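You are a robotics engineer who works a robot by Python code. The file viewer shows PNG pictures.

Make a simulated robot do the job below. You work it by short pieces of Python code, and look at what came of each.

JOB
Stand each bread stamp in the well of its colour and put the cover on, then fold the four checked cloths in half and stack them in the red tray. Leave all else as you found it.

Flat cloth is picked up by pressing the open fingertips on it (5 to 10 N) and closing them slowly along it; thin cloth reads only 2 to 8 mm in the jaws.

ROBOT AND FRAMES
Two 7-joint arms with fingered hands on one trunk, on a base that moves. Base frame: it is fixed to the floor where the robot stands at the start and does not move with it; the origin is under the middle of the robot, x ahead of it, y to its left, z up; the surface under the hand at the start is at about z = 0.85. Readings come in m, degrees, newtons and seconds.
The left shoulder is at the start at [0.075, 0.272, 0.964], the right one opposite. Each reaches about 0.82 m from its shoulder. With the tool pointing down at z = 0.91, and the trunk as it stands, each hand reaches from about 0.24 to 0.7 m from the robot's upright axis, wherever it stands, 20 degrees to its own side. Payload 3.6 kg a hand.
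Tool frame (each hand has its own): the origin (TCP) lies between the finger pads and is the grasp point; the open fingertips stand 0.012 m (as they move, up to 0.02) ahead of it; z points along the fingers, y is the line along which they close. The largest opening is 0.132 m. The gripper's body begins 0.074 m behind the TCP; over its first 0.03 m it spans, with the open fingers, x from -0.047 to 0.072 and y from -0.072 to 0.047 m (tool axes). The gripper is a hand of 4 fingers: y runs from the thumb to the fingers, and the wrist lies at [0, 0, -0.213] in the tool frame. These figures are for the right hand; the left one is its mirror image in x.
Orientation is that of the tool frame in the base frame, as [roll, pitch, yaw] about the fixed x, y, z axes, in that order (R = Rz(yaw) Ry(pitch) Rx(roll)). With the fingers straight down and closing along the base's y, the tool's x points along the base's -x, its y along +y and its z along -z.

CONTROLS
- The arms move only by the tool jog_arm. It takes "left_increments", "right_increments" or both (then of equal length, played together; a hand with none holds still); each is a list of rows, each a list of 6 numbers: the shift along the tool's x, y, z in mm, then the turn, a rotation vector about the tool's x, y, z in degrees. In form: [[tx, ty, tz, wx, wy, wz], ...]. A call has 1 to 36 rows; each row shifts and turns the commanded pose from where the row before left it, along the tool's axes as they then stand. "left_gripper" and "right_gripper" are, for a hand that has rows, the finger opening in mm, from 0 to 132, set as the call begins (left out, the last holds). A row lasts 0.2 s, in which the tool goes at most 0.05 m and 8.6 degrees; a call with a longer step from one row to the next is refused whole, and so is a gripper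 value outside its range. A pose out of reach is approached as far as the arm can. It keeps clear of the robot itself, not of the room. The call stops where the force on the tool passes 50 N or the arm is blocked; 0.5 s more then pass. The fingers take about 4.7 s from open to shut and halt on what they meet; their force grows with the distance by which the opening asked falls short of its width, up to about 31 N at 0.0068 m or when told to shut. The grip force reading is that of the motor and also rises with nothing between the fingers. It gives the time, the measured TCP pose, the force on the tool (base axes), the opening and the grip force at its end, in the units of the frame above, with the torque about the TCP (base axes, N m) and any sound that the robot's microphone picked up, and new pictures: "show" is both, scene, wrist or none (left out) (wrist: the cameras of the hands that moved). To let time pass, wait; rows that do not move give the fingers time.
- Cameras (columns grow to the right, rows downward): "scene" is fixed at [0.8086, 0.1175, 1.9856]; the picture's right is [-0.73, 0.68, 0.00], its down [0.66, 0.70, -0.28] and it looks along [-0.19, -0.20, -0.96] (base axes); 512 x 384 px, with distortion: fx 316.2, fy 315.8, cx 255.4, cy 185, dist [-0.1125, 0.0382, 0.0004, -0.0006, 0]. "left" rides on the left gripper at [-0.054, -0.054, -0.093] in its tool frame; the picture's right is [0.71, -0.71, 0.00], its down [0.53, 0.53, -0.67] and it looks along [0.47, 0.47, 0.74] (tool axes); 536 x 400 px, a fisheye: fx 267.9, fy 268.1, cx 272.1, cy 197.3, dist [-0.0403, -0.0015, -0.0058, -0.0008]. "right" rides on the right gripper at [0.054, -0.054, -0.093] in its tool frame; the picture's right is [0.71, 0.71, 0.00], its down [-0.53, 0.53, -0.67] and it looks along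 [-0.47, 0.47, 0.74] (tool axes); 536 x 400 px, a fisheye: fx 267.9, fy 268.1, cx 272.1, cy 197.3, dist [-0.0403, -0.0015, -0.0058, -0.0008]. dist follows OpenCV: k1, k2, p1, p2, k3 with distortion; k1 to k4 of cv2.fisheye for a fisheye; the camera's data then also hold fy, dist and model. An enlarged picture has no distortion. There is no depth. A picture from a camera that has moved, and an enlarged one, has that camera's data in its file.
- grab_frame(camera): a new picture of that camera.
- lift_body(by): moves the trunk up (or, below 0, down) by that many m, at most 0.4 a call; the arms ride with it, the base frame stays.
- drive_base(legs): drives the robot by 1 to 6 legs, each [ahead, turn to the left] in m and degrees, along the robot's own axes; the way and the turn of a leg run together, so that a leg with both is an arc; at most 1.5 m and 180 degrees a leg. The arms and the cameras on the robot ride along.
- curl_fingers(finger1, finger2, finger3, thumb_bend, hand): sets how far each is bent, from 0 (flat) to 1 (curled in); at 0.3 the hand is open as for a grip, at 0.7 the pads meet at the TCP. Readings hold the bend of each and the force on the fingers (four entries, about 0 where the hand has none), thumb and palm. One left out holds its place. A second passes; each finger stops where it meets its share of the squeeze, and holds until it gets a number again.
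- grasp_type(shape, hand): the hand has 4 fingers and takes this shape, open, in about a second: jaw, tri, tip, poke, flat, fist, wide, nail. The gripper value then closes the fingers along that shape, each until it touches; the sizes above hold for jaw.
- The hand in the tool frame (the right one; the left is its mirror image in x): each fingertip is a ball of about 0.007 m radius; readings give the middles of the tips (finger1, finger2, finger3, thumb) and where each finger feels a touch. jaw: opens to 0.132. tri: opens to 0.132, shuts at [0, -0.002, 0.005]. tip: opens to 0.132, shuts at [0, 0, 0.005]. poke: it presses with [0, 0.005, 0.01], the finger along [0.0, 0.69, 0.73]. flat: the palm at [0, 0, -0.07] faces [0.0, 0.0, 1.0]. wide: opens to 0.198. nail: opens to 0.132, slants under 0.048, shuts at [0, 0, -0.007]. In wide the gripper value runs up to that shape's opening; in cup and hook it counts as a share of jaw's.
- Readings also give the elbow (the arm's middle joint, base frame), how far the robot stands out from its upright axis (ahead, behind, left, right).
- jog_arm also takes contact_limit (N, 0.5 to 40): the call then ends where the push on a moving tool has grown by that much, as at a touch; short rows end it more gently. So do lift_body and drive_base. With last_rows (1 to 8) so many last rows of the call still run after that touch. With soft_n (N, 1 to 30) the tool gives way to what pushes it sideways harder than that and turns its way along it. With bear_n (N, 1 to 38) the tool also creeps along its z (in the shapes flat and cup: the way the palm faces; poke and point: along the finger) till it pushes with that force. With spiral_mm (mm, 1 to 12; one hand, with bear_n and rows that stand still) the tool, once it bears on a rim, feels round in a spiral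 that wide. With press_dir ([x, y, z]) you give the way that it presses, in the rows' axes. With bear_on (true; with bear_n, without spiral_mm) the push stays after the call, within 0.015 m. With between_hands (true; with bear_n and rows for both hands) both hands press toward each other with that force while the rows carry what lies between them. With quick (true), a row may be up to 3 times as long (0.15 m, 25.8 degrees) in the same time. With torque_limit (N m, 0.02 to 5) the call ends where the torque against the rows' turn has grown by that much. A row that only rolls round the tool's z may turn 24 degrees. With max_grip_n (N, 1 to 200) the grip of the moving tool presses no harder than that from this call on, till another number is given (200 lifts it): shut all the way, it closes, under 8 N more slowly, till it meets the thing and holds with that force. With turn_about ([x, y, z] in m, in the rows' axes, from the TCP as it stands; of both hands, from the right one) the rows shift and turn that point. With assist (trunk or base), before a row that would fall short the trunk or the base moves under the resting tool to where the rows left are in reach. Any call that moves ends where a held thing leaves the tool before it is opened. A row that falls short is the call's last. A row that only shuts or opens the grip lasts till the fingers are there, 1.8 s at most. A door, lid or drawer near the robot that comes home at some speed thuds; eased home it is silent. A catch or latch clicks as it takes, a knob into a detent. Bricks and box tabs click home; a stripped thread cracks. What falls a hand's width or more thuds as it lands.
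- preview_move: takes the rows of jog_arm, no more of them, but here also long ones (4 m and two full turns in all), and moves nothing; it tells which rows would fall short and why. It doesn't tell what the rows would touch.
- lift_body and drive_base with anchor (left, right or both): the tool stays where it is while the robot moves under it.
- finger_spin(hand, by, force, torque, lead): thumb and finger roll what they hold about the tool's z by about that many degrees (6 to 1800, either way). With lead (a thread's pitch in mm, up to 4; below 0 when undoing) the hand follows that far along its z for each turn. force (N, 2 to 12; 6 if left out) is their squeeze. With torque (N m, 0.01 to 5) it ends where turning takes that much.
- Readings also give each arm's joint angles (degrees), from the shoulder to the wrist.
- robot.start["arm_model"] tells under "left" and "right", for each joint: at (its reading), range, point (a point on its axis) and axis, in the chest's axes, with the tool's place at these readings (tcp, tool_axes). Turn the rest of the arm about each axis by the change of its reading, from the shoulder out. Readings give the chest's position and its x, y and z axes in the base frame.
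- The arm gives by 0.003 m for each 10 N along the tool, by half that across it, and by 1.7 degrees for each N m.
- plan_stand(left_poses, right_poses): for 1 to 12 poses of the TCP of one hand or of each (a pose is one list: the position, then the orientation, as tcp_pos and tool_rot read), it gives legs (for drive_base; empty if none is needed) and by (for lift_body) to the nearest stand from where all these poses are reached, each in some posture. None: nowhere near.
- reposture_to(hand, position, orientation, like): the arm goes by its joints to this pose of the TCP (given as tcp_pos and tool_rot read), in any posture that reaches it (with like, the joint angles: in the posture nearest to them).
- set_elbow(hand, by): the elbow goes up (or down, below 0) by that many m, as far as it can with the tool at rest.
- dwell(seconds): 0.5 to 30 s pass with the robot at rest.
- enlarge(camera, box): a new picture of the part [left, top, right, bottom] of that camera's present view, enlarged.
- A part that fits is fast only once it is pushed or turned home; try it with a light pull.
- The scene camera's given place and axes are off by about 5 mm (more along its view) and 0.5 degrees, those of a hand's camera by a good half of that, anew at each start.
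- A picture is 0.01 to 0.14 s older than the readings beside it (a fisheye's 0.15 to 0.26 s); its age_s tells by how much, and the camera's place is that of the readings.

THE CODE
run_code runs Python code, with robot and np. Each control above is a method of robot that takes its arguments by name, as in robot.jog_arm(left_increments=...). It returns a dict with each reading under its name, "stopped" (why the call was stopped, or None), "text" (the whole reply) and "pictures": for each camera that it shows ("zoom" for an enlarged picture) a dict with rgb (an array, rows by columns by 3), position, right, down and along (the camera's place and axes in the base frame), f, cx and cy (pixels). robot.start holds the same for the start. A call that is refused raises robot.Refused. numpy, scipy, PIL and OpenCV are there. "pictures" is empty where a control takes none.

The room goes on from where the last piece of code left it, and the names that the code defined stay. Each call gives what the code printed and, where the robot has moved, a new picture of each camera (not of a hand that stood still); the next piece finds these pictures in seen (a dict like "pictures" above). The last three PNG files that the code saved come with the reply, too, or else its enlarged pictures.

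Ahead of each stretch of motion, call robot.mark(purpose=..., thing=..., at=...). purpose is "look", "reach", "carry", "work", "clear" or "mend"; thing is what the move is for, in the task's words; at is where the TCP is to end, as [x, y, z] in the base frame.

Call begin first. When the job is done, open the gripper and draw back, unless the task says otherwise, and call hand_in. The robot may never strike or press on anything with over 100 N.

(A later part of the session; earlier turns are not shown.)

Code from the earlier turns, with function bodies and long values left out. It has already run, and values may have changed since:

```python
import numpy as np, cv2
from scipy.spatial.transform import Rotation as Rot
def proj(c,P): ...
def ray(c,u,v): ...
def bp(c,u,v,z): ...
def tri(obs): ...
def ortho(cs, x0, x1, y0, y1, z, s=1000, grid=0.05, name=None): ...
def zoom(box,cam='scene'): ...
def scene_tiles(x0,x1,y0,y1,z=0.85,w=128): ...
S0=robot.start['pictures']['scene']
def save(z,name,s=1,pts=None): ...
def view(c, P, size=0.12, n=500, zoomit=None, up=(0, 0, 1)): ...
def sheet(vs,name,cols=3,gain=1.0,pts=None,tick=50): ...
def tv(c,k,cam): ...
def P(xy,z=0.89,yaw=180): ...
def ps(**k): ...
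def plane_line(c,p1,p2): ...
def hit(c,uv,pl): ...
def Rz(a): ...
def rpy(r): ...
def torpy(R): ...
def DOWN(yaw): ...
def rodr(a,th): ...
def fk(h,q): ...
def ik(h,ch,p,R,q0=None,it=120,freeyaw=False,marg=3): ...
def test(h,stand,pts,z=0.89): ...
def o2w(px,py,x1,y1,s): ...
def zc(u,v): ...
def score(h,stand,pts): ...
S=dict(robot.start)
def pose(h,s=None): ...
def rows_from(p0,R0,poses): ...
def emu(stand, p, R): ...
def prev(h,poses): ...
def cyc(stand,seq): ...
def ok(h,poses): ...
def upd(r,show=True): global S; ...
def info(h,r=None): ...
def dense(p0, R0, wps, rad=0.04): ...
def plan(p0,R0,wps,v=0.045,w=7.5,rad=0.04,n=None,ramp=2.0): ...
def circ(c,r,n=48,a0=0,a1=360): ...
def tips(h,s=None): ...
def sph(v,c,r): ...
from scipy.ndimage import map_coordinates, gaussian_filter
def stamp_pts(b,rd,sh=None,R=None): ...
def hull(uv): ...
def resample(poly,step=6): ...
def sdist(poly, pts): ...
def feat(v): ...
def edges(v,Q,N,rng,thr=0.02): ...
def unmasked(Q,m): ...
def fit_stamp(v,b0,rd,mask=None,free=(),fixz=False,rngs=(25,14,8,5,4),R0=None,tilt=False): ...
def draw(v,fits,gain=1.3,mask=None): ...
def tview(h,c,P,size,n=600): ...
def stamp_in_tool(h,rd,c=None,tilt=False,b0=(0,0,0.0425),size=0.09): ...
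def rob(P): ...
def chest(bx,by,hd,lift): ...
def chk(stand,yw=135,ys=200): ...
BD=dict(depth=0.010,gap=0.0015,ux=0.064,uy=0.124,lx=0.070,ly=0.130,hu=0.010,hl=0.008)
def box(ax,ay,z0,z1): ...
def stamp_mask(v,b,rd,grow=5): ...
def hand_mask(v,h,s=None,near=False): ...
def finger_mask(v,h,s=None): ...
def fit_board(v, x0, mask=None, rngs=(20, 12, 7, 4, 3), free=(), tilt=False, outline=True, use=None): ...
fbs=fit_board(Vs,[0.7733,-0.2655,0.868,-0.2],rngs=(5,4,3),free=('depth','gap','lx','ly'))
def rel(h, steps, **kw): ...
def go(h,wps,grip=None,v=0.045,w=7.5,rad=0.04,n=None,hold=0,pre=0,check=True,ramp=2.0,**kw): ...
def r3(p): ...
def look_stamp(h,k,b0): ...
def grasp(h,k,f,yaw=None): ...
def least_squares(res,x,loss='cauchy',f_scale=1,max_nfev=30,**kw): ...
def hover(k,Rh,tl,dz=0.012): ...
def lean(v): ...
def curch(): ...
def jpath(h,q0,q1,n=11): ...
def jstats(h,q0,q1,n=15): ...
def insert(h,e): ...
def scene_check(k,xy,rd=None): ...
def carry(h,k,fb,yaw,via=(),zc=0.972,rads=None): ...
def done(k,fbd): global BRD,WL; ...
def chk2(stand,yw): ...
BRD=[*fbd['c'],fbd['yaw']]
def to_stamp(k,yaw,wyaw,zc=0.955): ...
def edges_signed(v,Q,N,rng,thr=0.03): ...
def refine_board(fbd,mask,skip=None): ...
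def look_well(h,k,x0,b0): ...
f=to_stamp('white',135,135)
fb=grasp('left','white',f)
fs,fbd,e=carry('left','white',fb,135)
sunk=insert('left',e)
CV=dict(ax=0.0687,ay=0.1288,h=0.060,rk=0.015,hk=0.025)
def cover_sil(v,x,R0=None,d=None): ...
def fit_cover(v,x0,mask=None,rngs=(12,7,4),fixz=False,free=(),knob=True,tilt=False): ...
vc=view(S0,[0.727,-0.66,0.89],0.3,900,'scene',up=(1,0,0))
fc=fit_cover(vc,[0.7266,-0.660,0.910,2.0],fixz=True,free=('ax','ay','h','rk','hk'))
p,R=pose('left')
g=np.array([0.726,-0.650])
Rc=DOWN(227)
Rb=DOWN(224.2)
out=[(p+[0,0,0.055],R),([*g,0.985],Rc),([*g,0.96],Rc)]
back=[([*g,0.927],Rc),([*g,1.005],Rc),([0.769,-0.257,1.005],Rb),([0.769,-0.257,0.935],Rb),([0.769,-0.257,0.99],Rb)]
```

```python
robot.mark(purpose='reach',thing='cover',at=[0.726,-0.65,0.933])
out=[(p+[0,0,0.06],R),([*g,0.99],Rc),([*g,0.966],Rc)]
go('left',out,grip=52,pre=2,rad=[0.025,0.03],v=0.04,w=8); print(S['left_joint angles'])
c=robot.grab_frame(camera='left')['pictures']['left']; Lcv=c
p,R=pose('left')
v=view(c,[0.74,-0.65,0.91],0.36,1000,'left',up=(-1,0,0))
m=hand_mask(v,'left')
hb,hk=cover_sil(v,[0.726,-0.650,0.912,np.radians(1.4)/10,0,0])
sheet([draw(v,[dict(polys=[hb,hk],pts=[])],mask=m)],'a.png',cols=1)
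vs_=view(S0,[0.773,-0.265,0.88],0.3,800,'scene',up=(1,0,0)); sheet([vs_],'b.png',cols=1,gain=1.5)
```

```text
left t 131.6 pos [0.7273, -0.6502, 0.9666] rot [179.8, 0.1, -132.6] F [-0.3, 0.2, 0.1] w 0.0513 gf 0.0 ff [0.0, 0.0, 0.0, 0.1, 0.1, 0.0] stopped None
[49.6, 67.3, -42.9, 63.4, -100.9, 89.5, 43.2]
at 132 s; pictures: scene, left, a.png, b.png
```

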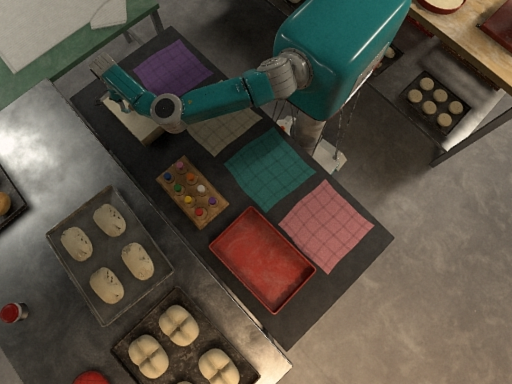

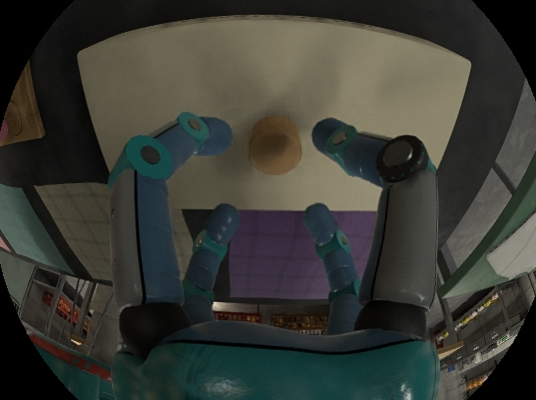

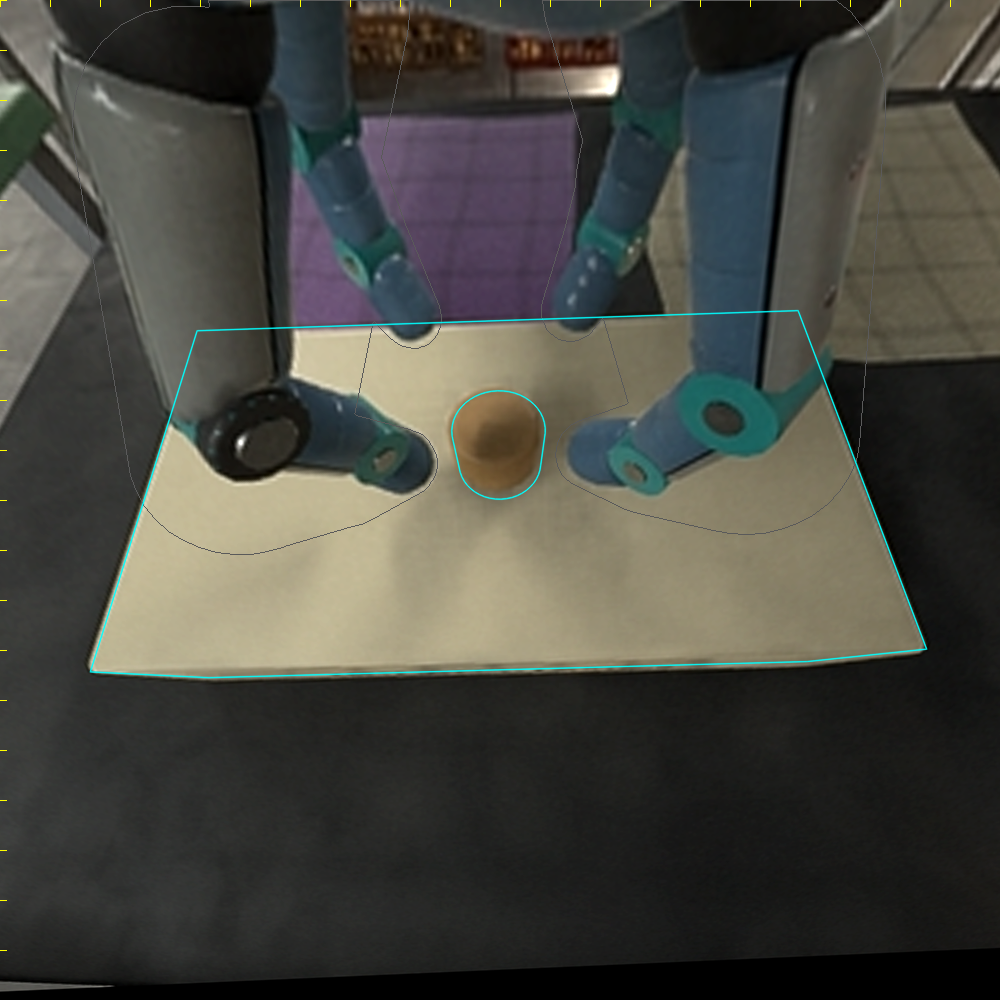

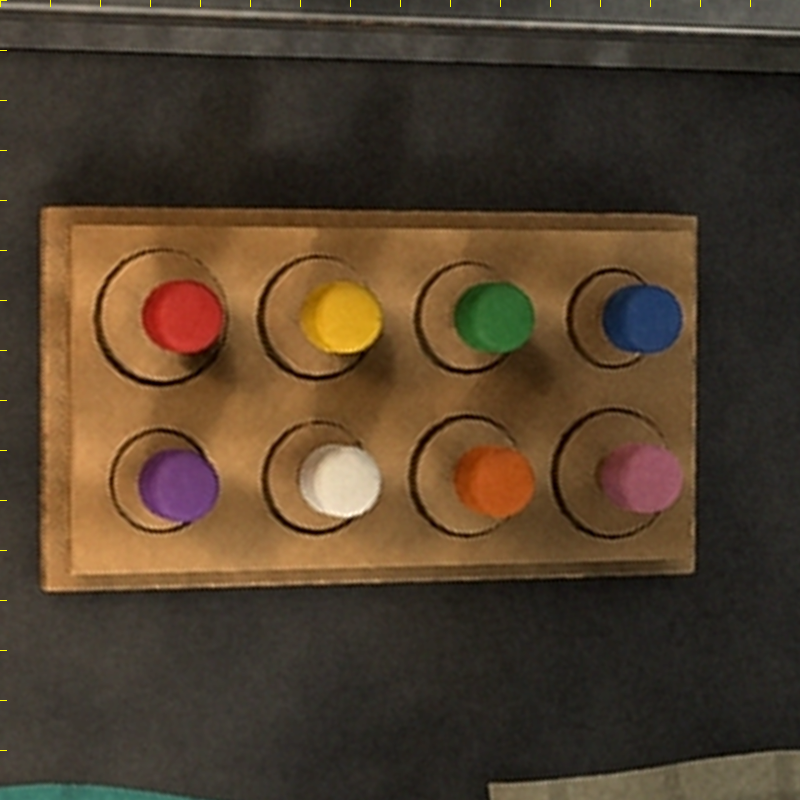

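```python
CV.update(ax=0.0690,ay=0.1292,rk=0.014,hk=0.028)
def cover_sil(v,x,R0=None,d=None):
    d=d or CV; R=Rot.from_rotvec(np.array([x[4],x[5],x[3]])*10).as_matrix(); c=np.array(x[:3])
    B=proj(v,box(d['ax'],d['ay'],0,-d['h'])@R.T+c)
    K=proj(v,np.vstack([circ([0,0,0.008],d['rk']-0.002,48),circ([0,0,0.010],d['rk'],48),circ([0,0,d['hk']-0.002],d['rk'],48),circ([0,0,d['hk']],d['rk']-0.002,48)])@R.T+c)
    return hull(B),hull(K)
fc=fit_cover(v,[0.726,-0.650,0.912,1.4],mask=m,knob=False)
sheet([draw(v,[fc],mask=m)],'a.png',cols=1)
p,R=pose('left'); t=fc['c']+[0,0,0.0235]-R@np.array([0.0003,0.0012,0]); print(t)
assert np.linalg.norm(t-[0.726,-0.65,0.935])<0.007
go('left',[([t[0],t[1],p[2]-0.012],R),(t,R)],v=0.018,rad=0.01,ramp=1)
upd(robot.jog_arm(left_increments=[[0]*6],left_gripper=0,max_grip_n=22)); info('left'); print(S['left_fingertips'])
```

```text
cover [ 0.7274 -0.6502  0.9124] yaw 1.18 tilt [0. 0.] err 0.46 168 0 {}
[ 0.72850206 -0.65080881  0.93586672]
left t 132.6 pos [0.7281, -0.6507, 0.9351] rot [179.8, 0.1, -132.7] F [-0.3, 0.1, 0.1] w 0.0513 gf 0.0 ff [0.0, 0.1, 0.0, 0.0, 0.1, 0.0] stopped None
left t 134.7 pos [0.7283, -0.6507, 0.935] rot [179.8, 0.0, -132.7] F [0.0, 0.2, 0.0] w 0.0243 gf 16.6 ff [11.9, 13.8, 14.4, 0.0, 13.3, 0.0] stopped None
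[[-0.0146, -0.0001, 0.0041], [0.0004, 0.0206, 0.0044], [0.0209, 0.0004, 0.005], [-0.0002, -0.0154, 0.0039]]
at 135 s; pictures: scene, left, a.png
```

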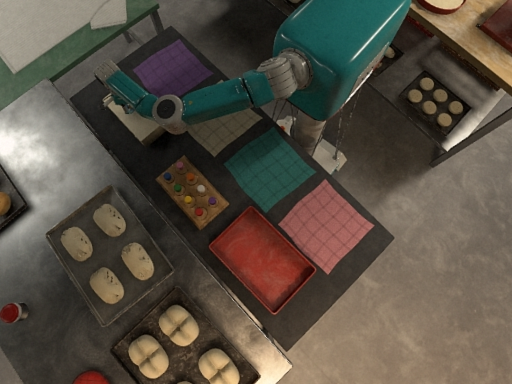

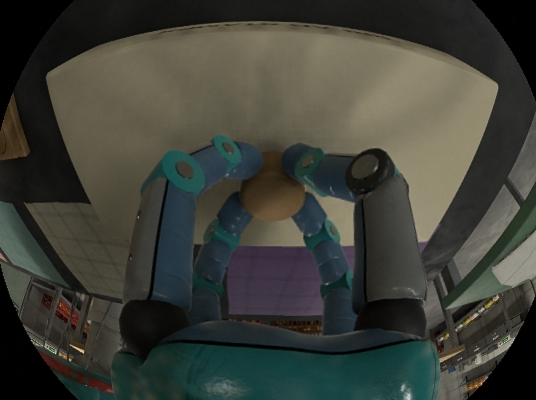

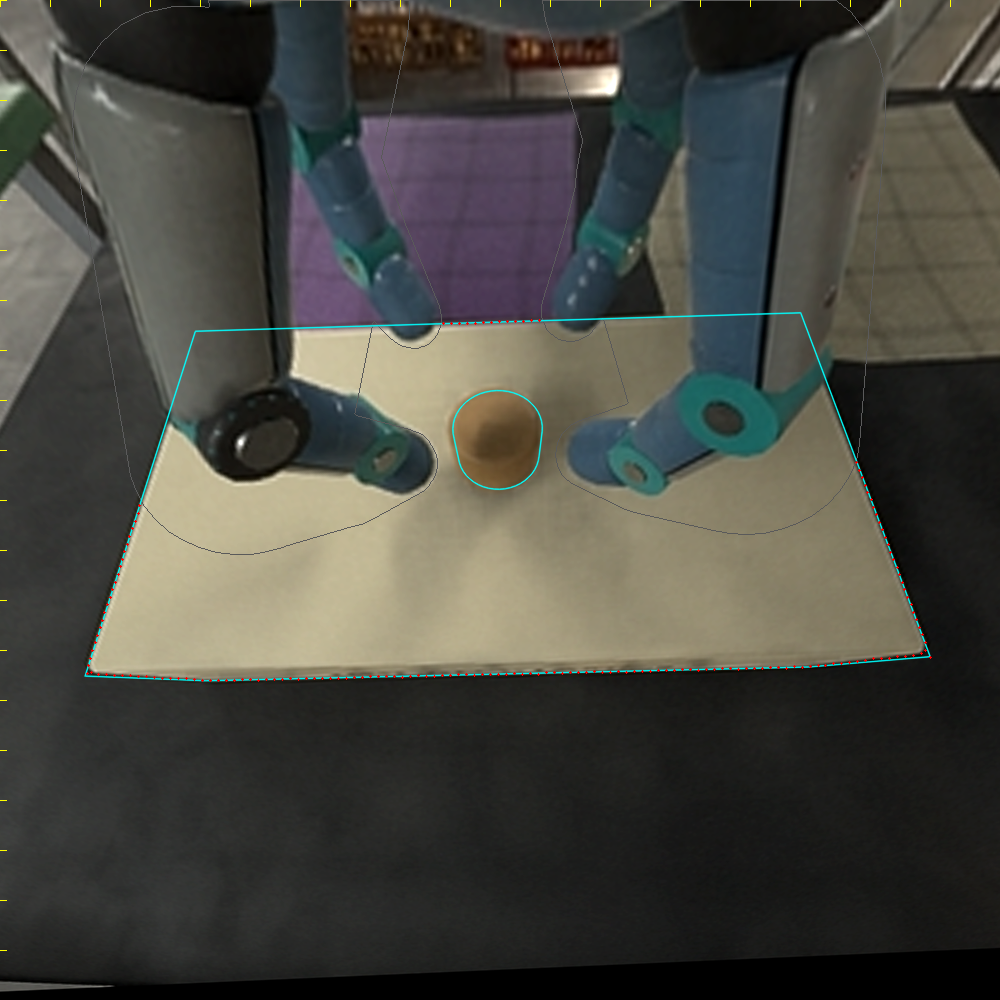

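```python
def edges(v,Q,N,rng,thr=0.02):
    # colour + plain luminance gradient (less bias toward the dark side)
    if 'f2' not in v:
        im=v['rgb'].astype(np.float32); g=im.mean(2,keepdims=True); sc=max(np.percentile(g,75),30)
        v['f2']=gaussian_filter(np.concatenate([(im-g)*2.0,g*0.9],2)/sc,(1.2,1.2,0))
    F=v['f2']; t=np.arange(-rng,rng+.1,0.25); X=Q[:,None,:]+t[None,:,None]*N[:,None,:]
    G=np.stack([map_coordinates(F[...,k],[X[...,1],X[...,0]],order=1,mode='nearest') for k in range(4)],-1)
    D=gaussian_filter(np.linalg.norm(np.gradient(G,0.25,axis=1),axis=2),(0,2)); Dw=D*np.exp(-0.5*(t/(rng*1.5))**2)
    j=Dw.argmax(1); i=np.arange(len(Q)); h,w=F.shape[:2]
    good=(D[i,j]>thr)&(j>0)&(j<len(t)-1)&(Q[:,0]>3)&(Q[:,1]>3)&(Q[:,0]<w-3)&(Q[:,1]<h-3)
    return X[i,j][good]
fcs=fit_cover(vc,[0.7268,-0.660,0.910,2.0],fixz=True,free=('ax','ay'),knob=False)
CV.update(ax=float(fcs['x'][6]),ay=float(fcs['x'][7]))
_=fit_cover(v,[0.726,-0.650,0.912,1.4],mask=m,knob=False)
def cover_in_tool(x0,name='a.png',tilt=False,c=None):
    c=c or robot.grab_frame(camera='left')['pictures']['left']; p,R=pose('left')
    P=np.array(x0[:3])+[0.04,0,0]
    v=view(c,P,0.34,1100,'left',up=(-1,0,0)); m=hand_mask(v,'left')
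    f=fit_cover(v,x0,mask=m,knob=False,tilt=tilt); f['m']=m; f['tool']=R.T@(f['c']-p); f['dyaw']=(f['yaw']-S['left_tool_rot'][2])
    print('in tool',(f['tool']*1000).round(1),'dyaw',round(f['dyaw'],2)); sheet([draw(v,[f],mask=m)],name,cols=1); return f
fh=cover_in_tool([0.727,-0.650,0.912,1.2])
_=cover_in_tool([0.727,-0.650,0.912,1.2],'b.png',tilt=True)
```

```text
cover [ 0.727  -0.6603  0.91  ] yaw 1.97 tilt [0. 0.] err 0.23 285 0 {'ax': np.float64(0.0692), 'ay': np.float64(0.1293)}
cover [ 0.727  -0.6503  0.9119] yaw 1.2 tilt [0. 0.] err 0.45 165 0 {}
cover [ 0.7245 -0.6496  0.9128] yaw 0.97 tilt [0. 0.] err 0.65 210 0 {}
in tool [ 1.8  3.4 22.2] dyaw 133.67
cover [ 0.7238 -0.6516  0.9127] yaw 0.91 tilt [ 0.74 -0.81] err 0.24 210 0 {}
in tool [ 3.7  2.7 22.3] dyaw 133.61
at 135 s; pictures: a.png, b.png
```

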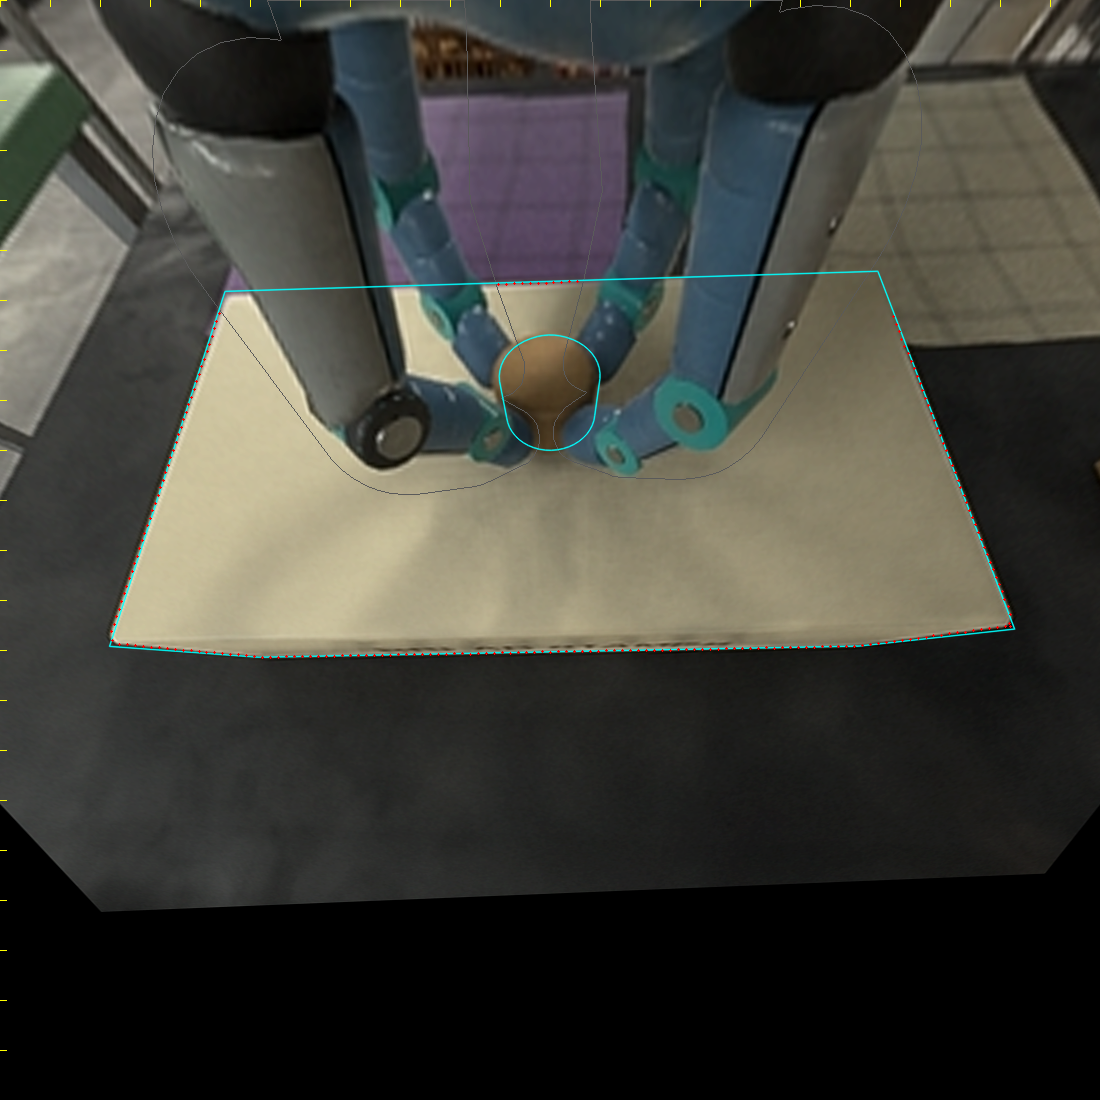

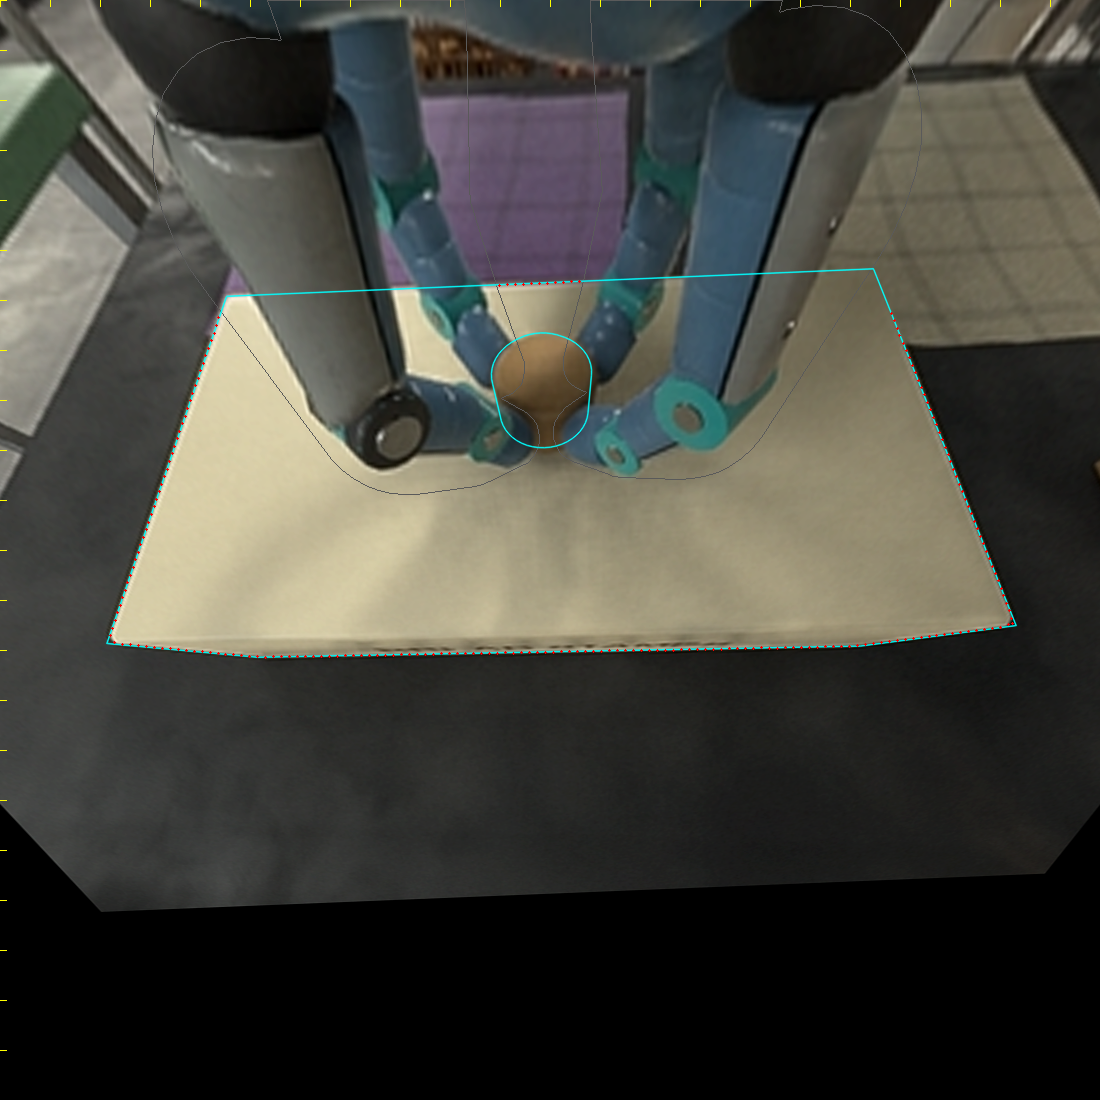

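```python
p,R=pose('left'); Rb=Rz(-0.9-fh['yaw'])@R
bc=np.array([0.769,-0.2567]); t=np.r_[bc,0.943]-Rb@fh['tool']; print(t)
robot.mark(purpose='carry',thing='cover',at=r3([t[0],t[1],0.945]))
go('left',[([p[0],p[1],1.012],R),([t[0],t[1],1.012],Rb),(t,Rb)],v=0.032,rad=[0.035,0.014],ramp=2.5); print(S['left_joint angles'])
p,R=pose('left'); cc_=p+R@fh['tool']
fh2=cover_in_tool([*cc_,S['left_tool_rot'][2]+fh['dyaw']])
Lh=robot.grab_frame(camera='left')['pictures']['left']
vs_=view(S0,[0.773,-0.265,0.9],0.34,900,'scene',up=(1,0,0)); sheet([vs_],'b.png',cols=1,gain=1.5)
```

```text
[ 0.77274736 -0.25791778  0.96515636]
left t 139.0 pos [0.7738, -0.2575, 0.9638] rot [179.8, -0.2, -134.6] F [-0.3, 0.0, -2.6] w 0.0243 gf 22.0 ff [16.4, 20.1, 19.8, 0.0, 19.8, 0.0] stopped None
[16.2, 132.1, -81.8, 114.2, -47.4, 29.0, 3.0]
cover [ 0.7724 -0.2562  0.9422] yaw -0.95 tilt [0. 0.] err 0.48 181 0 {}
in tool [-0.   1.9 21.6] dyaw 133.65
at 139 s; pictures: scene, left, a.png, b.png
```

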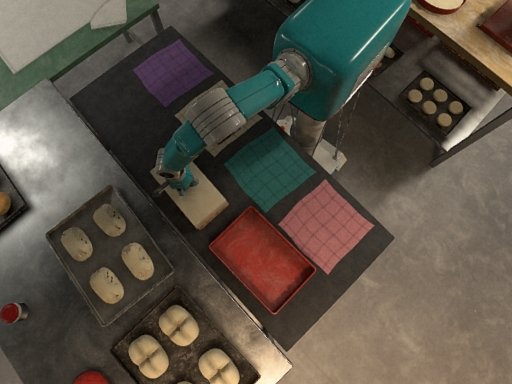

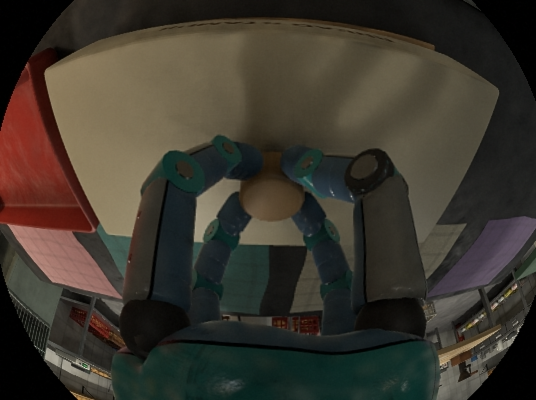

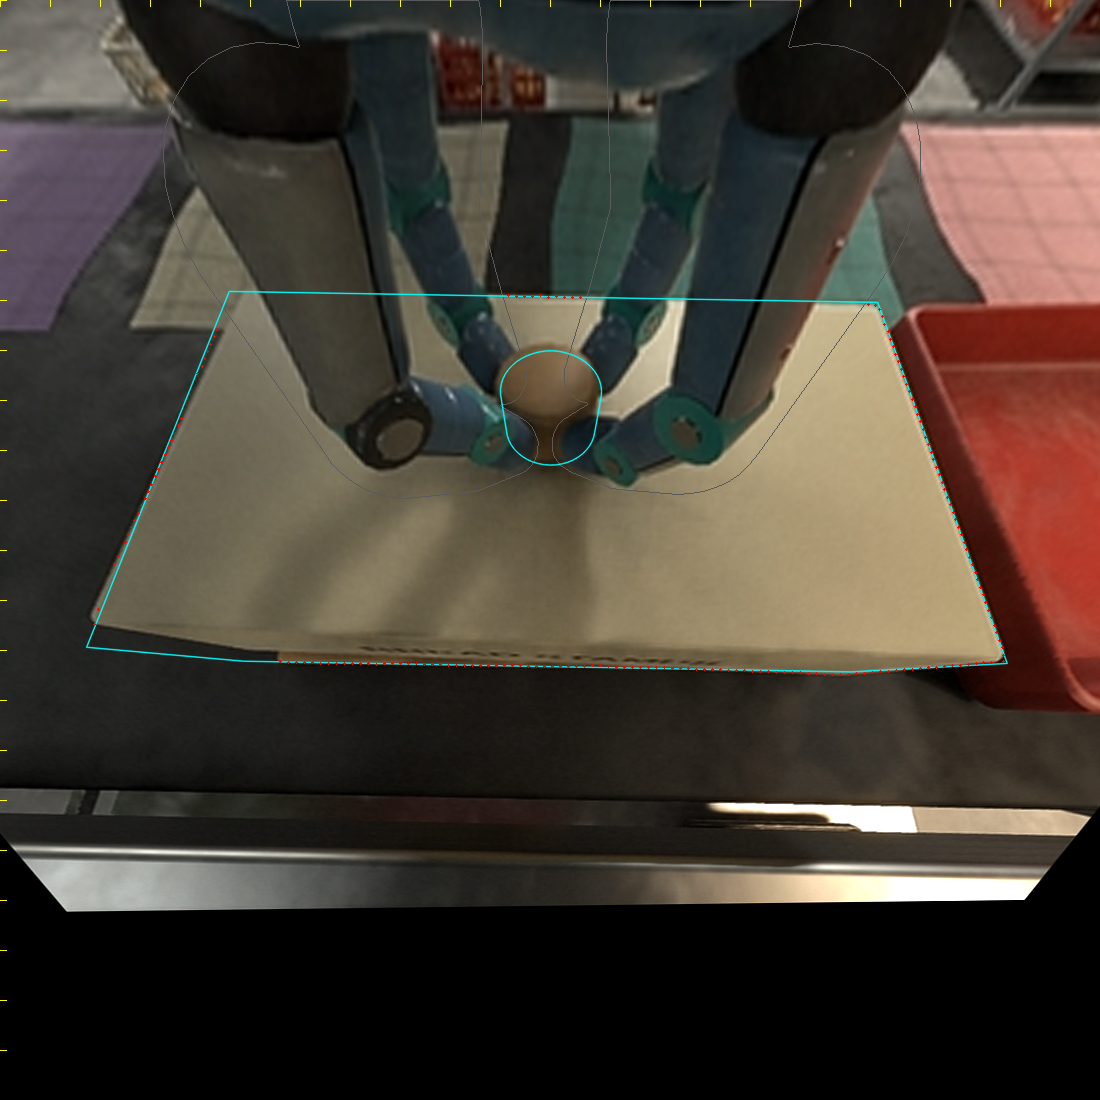

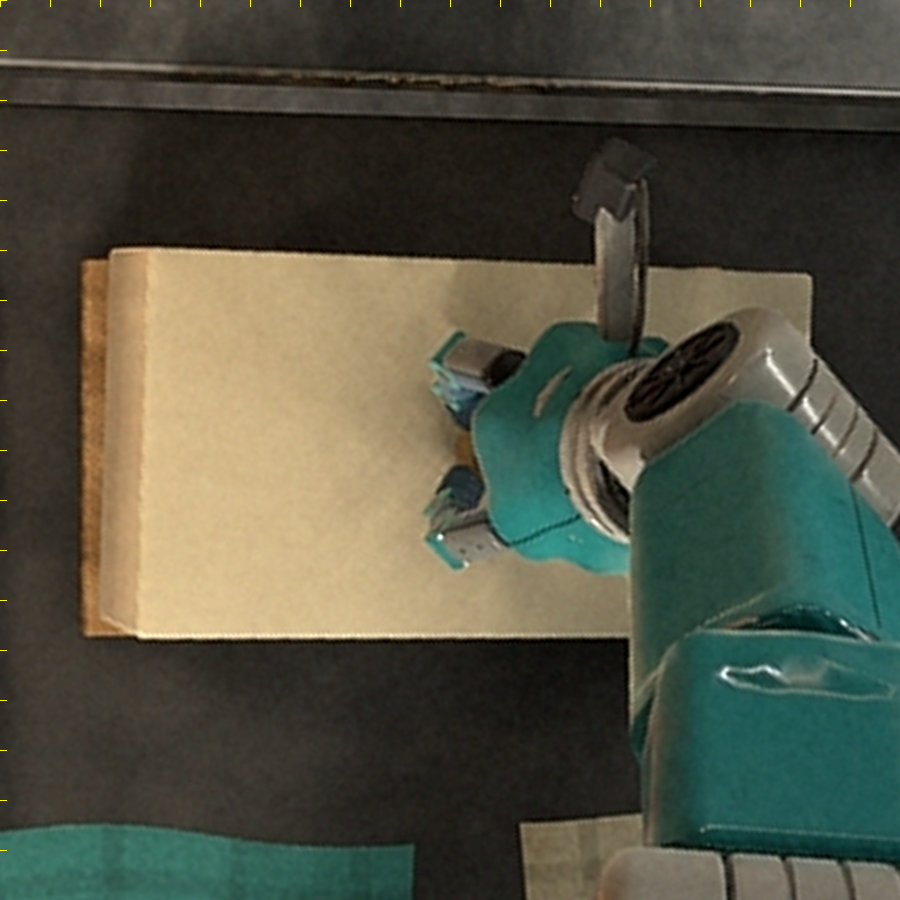

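```python
v=fh2['v']; m=fh2['m'].copy(); m[630:700,262:860]=1
fw=fit_cover(v,[0.770,-0.2565,0.942,-2.3],mask=m,knob=False,rngs=(10,6,4))
fwt=fit_cover(v,[0.770,-0.2565,0.942,-2.3],mask=m,knob=False,rngs=(10,6,4),tilt=True)
ms=np.zeros((900,900),np.uint8); ms[130:900,570:660]=1; ms[300:900,570:900]=1; ms[255:640,60:97]=1; ms[622:645,60:130]=1; ms[255:280,680:740]=1
fsc=fit_cover(vs_,[0.773,-0.265,0.940,-1.6],mask=ms,knob=False,rngs=(8,5,3))
fsc2=fit_cover(vs_,[0.773,-0.265,0.939,-1.6],mask=ms,knob=False,rngs=(8,5,3),fixz=True)
bo=proj(vs_,box(BD['lx'],BD['ly'],-0.010,-0.018)@fbs['R'].T+fbs['c'])
sheet([draw(vs_,[fsc,dict(polys=[hull(bo)],pts=[])],gain=1.5)],'b.png',cols=1)
# close-ups of the far edge from the wrist
def strip(c,y):
    return view(c,[0.840,y,0.87],0.06,450,'left',up=(-1,0,0))
ys=(-0.385,-0.257,-0.13); sv=[strip(Lh,y) for y in ys]
def polyline(x,ax,ay,z,yaw): 
    return np.array([[ax,t_,z] for t_ in np.linspace(-ay,ay,131)])@Rz(yaw).T+x
pp=np.vstack([polyline(np.r_[bc,0.872],0.070,0.130,-0.010,-0.9),polyline(fw['c'],CV['ax'],CV['ay'],-0.060,fw['yaw'])])
sheet(sv,'c.png',cols=3,gain=2.0,pts=[pp]*3)
sheet([draw(v,[fw],mask=m)],'a.png',cols=1)
print(fbs['c'],fbs['yaw'])
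```

```text
cover [ 0.7696 -0.2558  0.942 ] yaw -2.27 tilt [0. 0.] err 1.77 130 0 {}
cover [ 0.7688 -0.257   0.9416] yaw -2.38 tilt [ 0.53 -1.63] err 0.23 141 0 {}
cover [ 0.7741 -0.2665  0.9361] yaw -1.65 tilt [0. 0.] err 0.22 173 0 {}
cover [ 0.7742 -0.2658  0.939 ] yaw -1.7 tilt [0. 0.] err 0.48 173 0 {}
[ 0.77333209 -0.26437058  0.87025056] -0.23218371634153662
at 139 s; pictures: b.png, c.png, a.png
```

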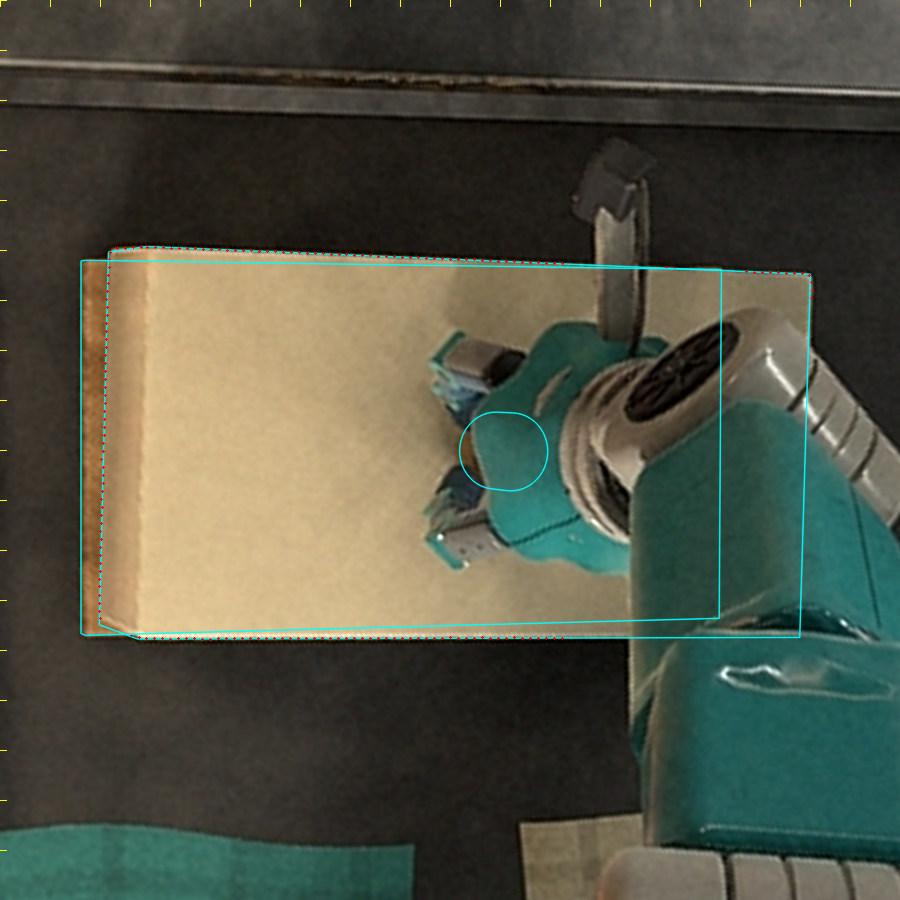

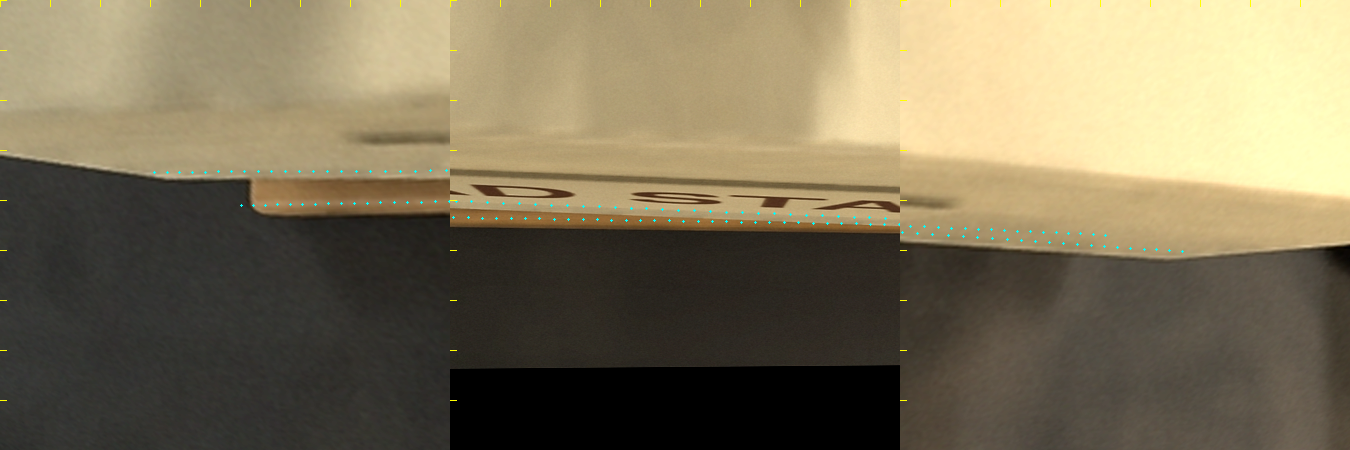

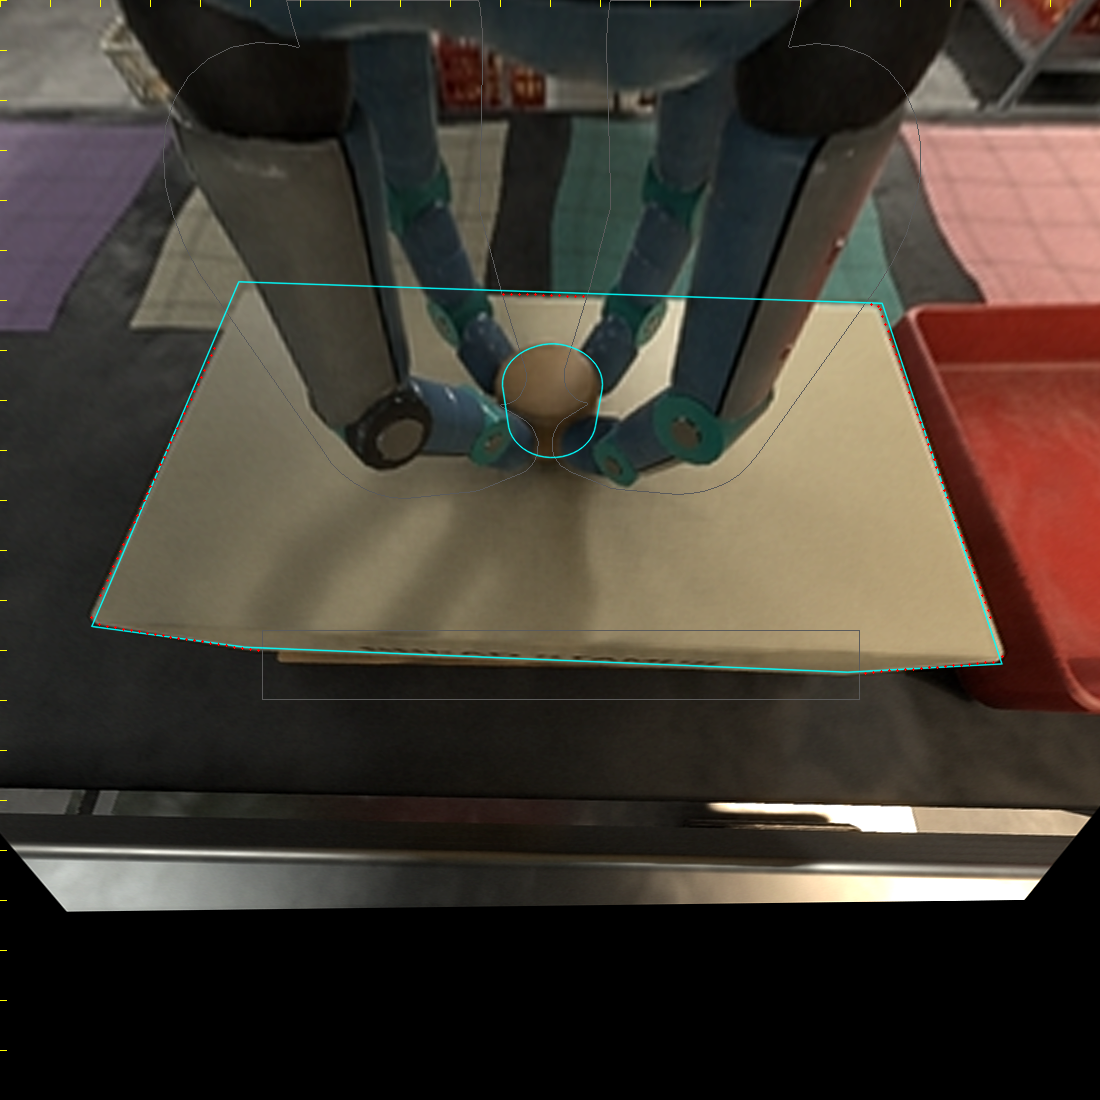

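```python
p,R=pose('left')
go('left',[(p+[-0.0007,0.0008,-0.005],Rz(1.45)@R)],n=2,ramp=1)
zt=0.910+S['left_tcp_pos'][2]-0.935
vs_=view(S0,[0.773,-0.265,0.9],0.34,900,'scene',up=(1,0,0))
ms=np.zeros((900,900),np.uint8); ms[130:900,565:665]=1; ms[300:900,565:900]=1; ms[255:640,60:92]=1; ms[622:645,60:130]=1
fsc=fit_cover(vs_,[0.7733,-0.265,zt,-0.3],mask=ms,knob=False,rngs=(6,4,3),fixz=True)
sheet([draw(vs_,[fsc,dict(polys=[hull(bo)],pts=[])],gain=1.5)],'b.png',cols=1)
Lh=robot.grab_frame(camera='left')['pictures']['left']
sv=[strip(Lh,y) for y in ys]; sheet(sv,'c.png',cols=3,gain=2.0)
```

```text
left t 139.9 pos [0.7723, -0.2569, 0.9588] rot [-179.9, -0.1, -133.3] F [-0.2, 0.0, -2.6] w 0.0246 gf 22.1 ff [16.5, 21.1, 20.2, 0.1, 20.0, 0.0] stopped None
cover [ 0.773  -0.2657  0.9338] yaw -0.37 tilt [0. 0.] err 0.49 180 0 {}
at 140 s; pictures: scene, left, b.png, c.png
```

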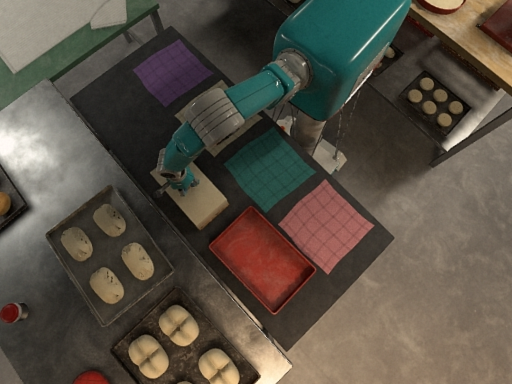

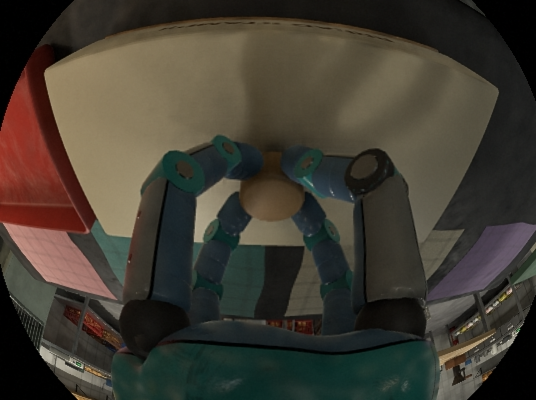

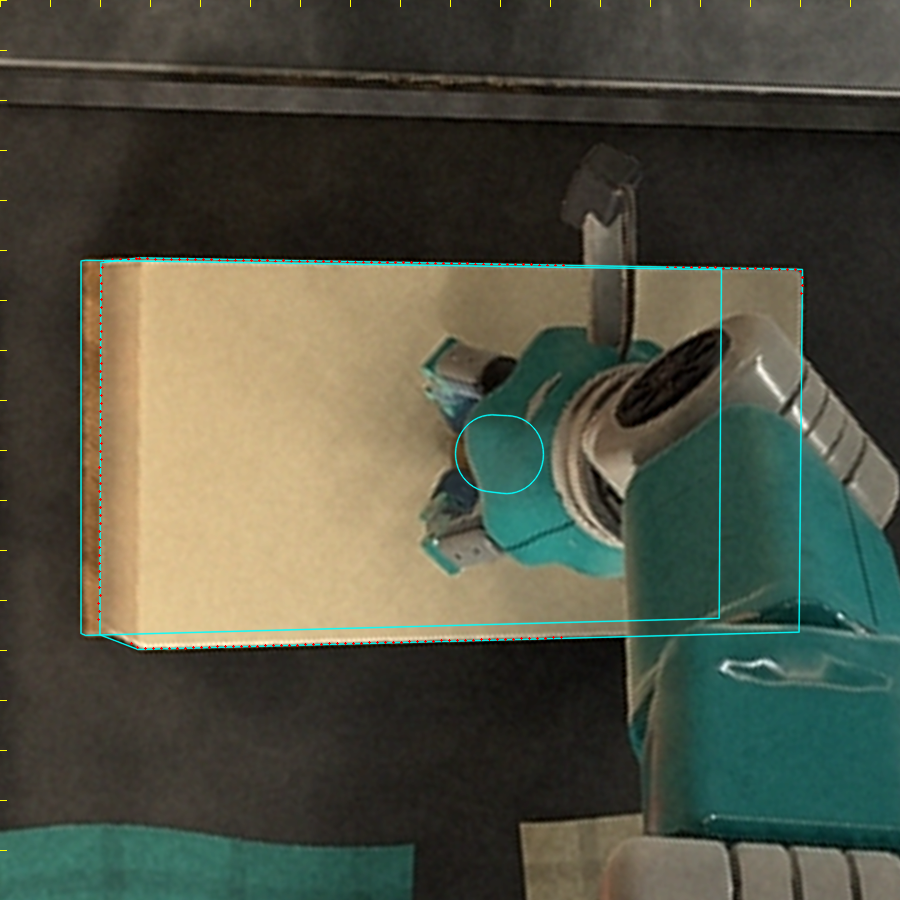

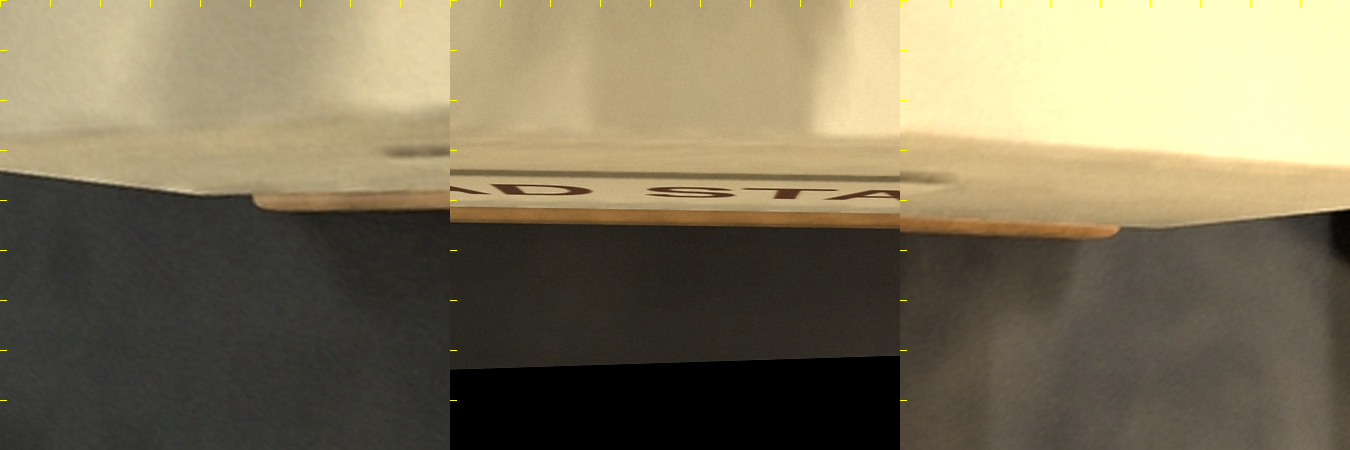

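```python
z0=S['left_tcp_pos'][2]
r=rel('left',[[0.0002,0.0004,-0.002]]+[[0,0,-0.003]]*3+[[0,0,-0.002]]*4,contact_limit=6)
print(z0-S['left_tcp_pos'][2],S['left_wrist_torque']); print(r['text'][-400:])
zt=0.910+S['left_tcp_pos'][2]-0.935
vs_=view(S0,[0.773,-0.265,0.9],0.34,900,'scene',up=(1,0,0))
sheet([vs_],'b.png',cols=1,gain=1.5)
vr=view(robot.grab_frame(camera='right')['pictures']['right'],[0.773,-0.26,0.88],0.4,700,'right'); sheet([vr],'c.png',cols=1,gain=1.5)
```

```text
left t 142.0 pos [0.7727, -0.2562, 0.9456] rot [-180.0, -0.1, -133.3] F [-0.2, -0.1, -1.2] w 0.0243 gf 21.8 ff [16.2, 22.4, 21.4, 0.0, 20.5, 0.1] stopped stopped in row 8 (left hand): the force on the tool changed by as much as was asked; the commanded pose now lies on the row's line, as far along as the tool got
0.01319999999999999 [0.03, 0.0, -0.01]
 0.164]
robot x, y, heading: [0.1265, -0.2163, -82.8]
stands out: [0.58, 0.26, 0.75, 0.5]
chest position: [0.1231, -0.2182, 1.2343]
chest axes: [[0.1196, -0.9928, -0.0089], [0.9928, 0.1196, -0.0001], [0.0012, -0.0088, 1.0]]
stops so far: 1
stopped in row 8 (left hand): the force on the tool changed by as much as was asked; the commanded pose now lies on the row's line, as far along as the tool got
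at 142 s; pictures: scene, left, b.png, c.png
```

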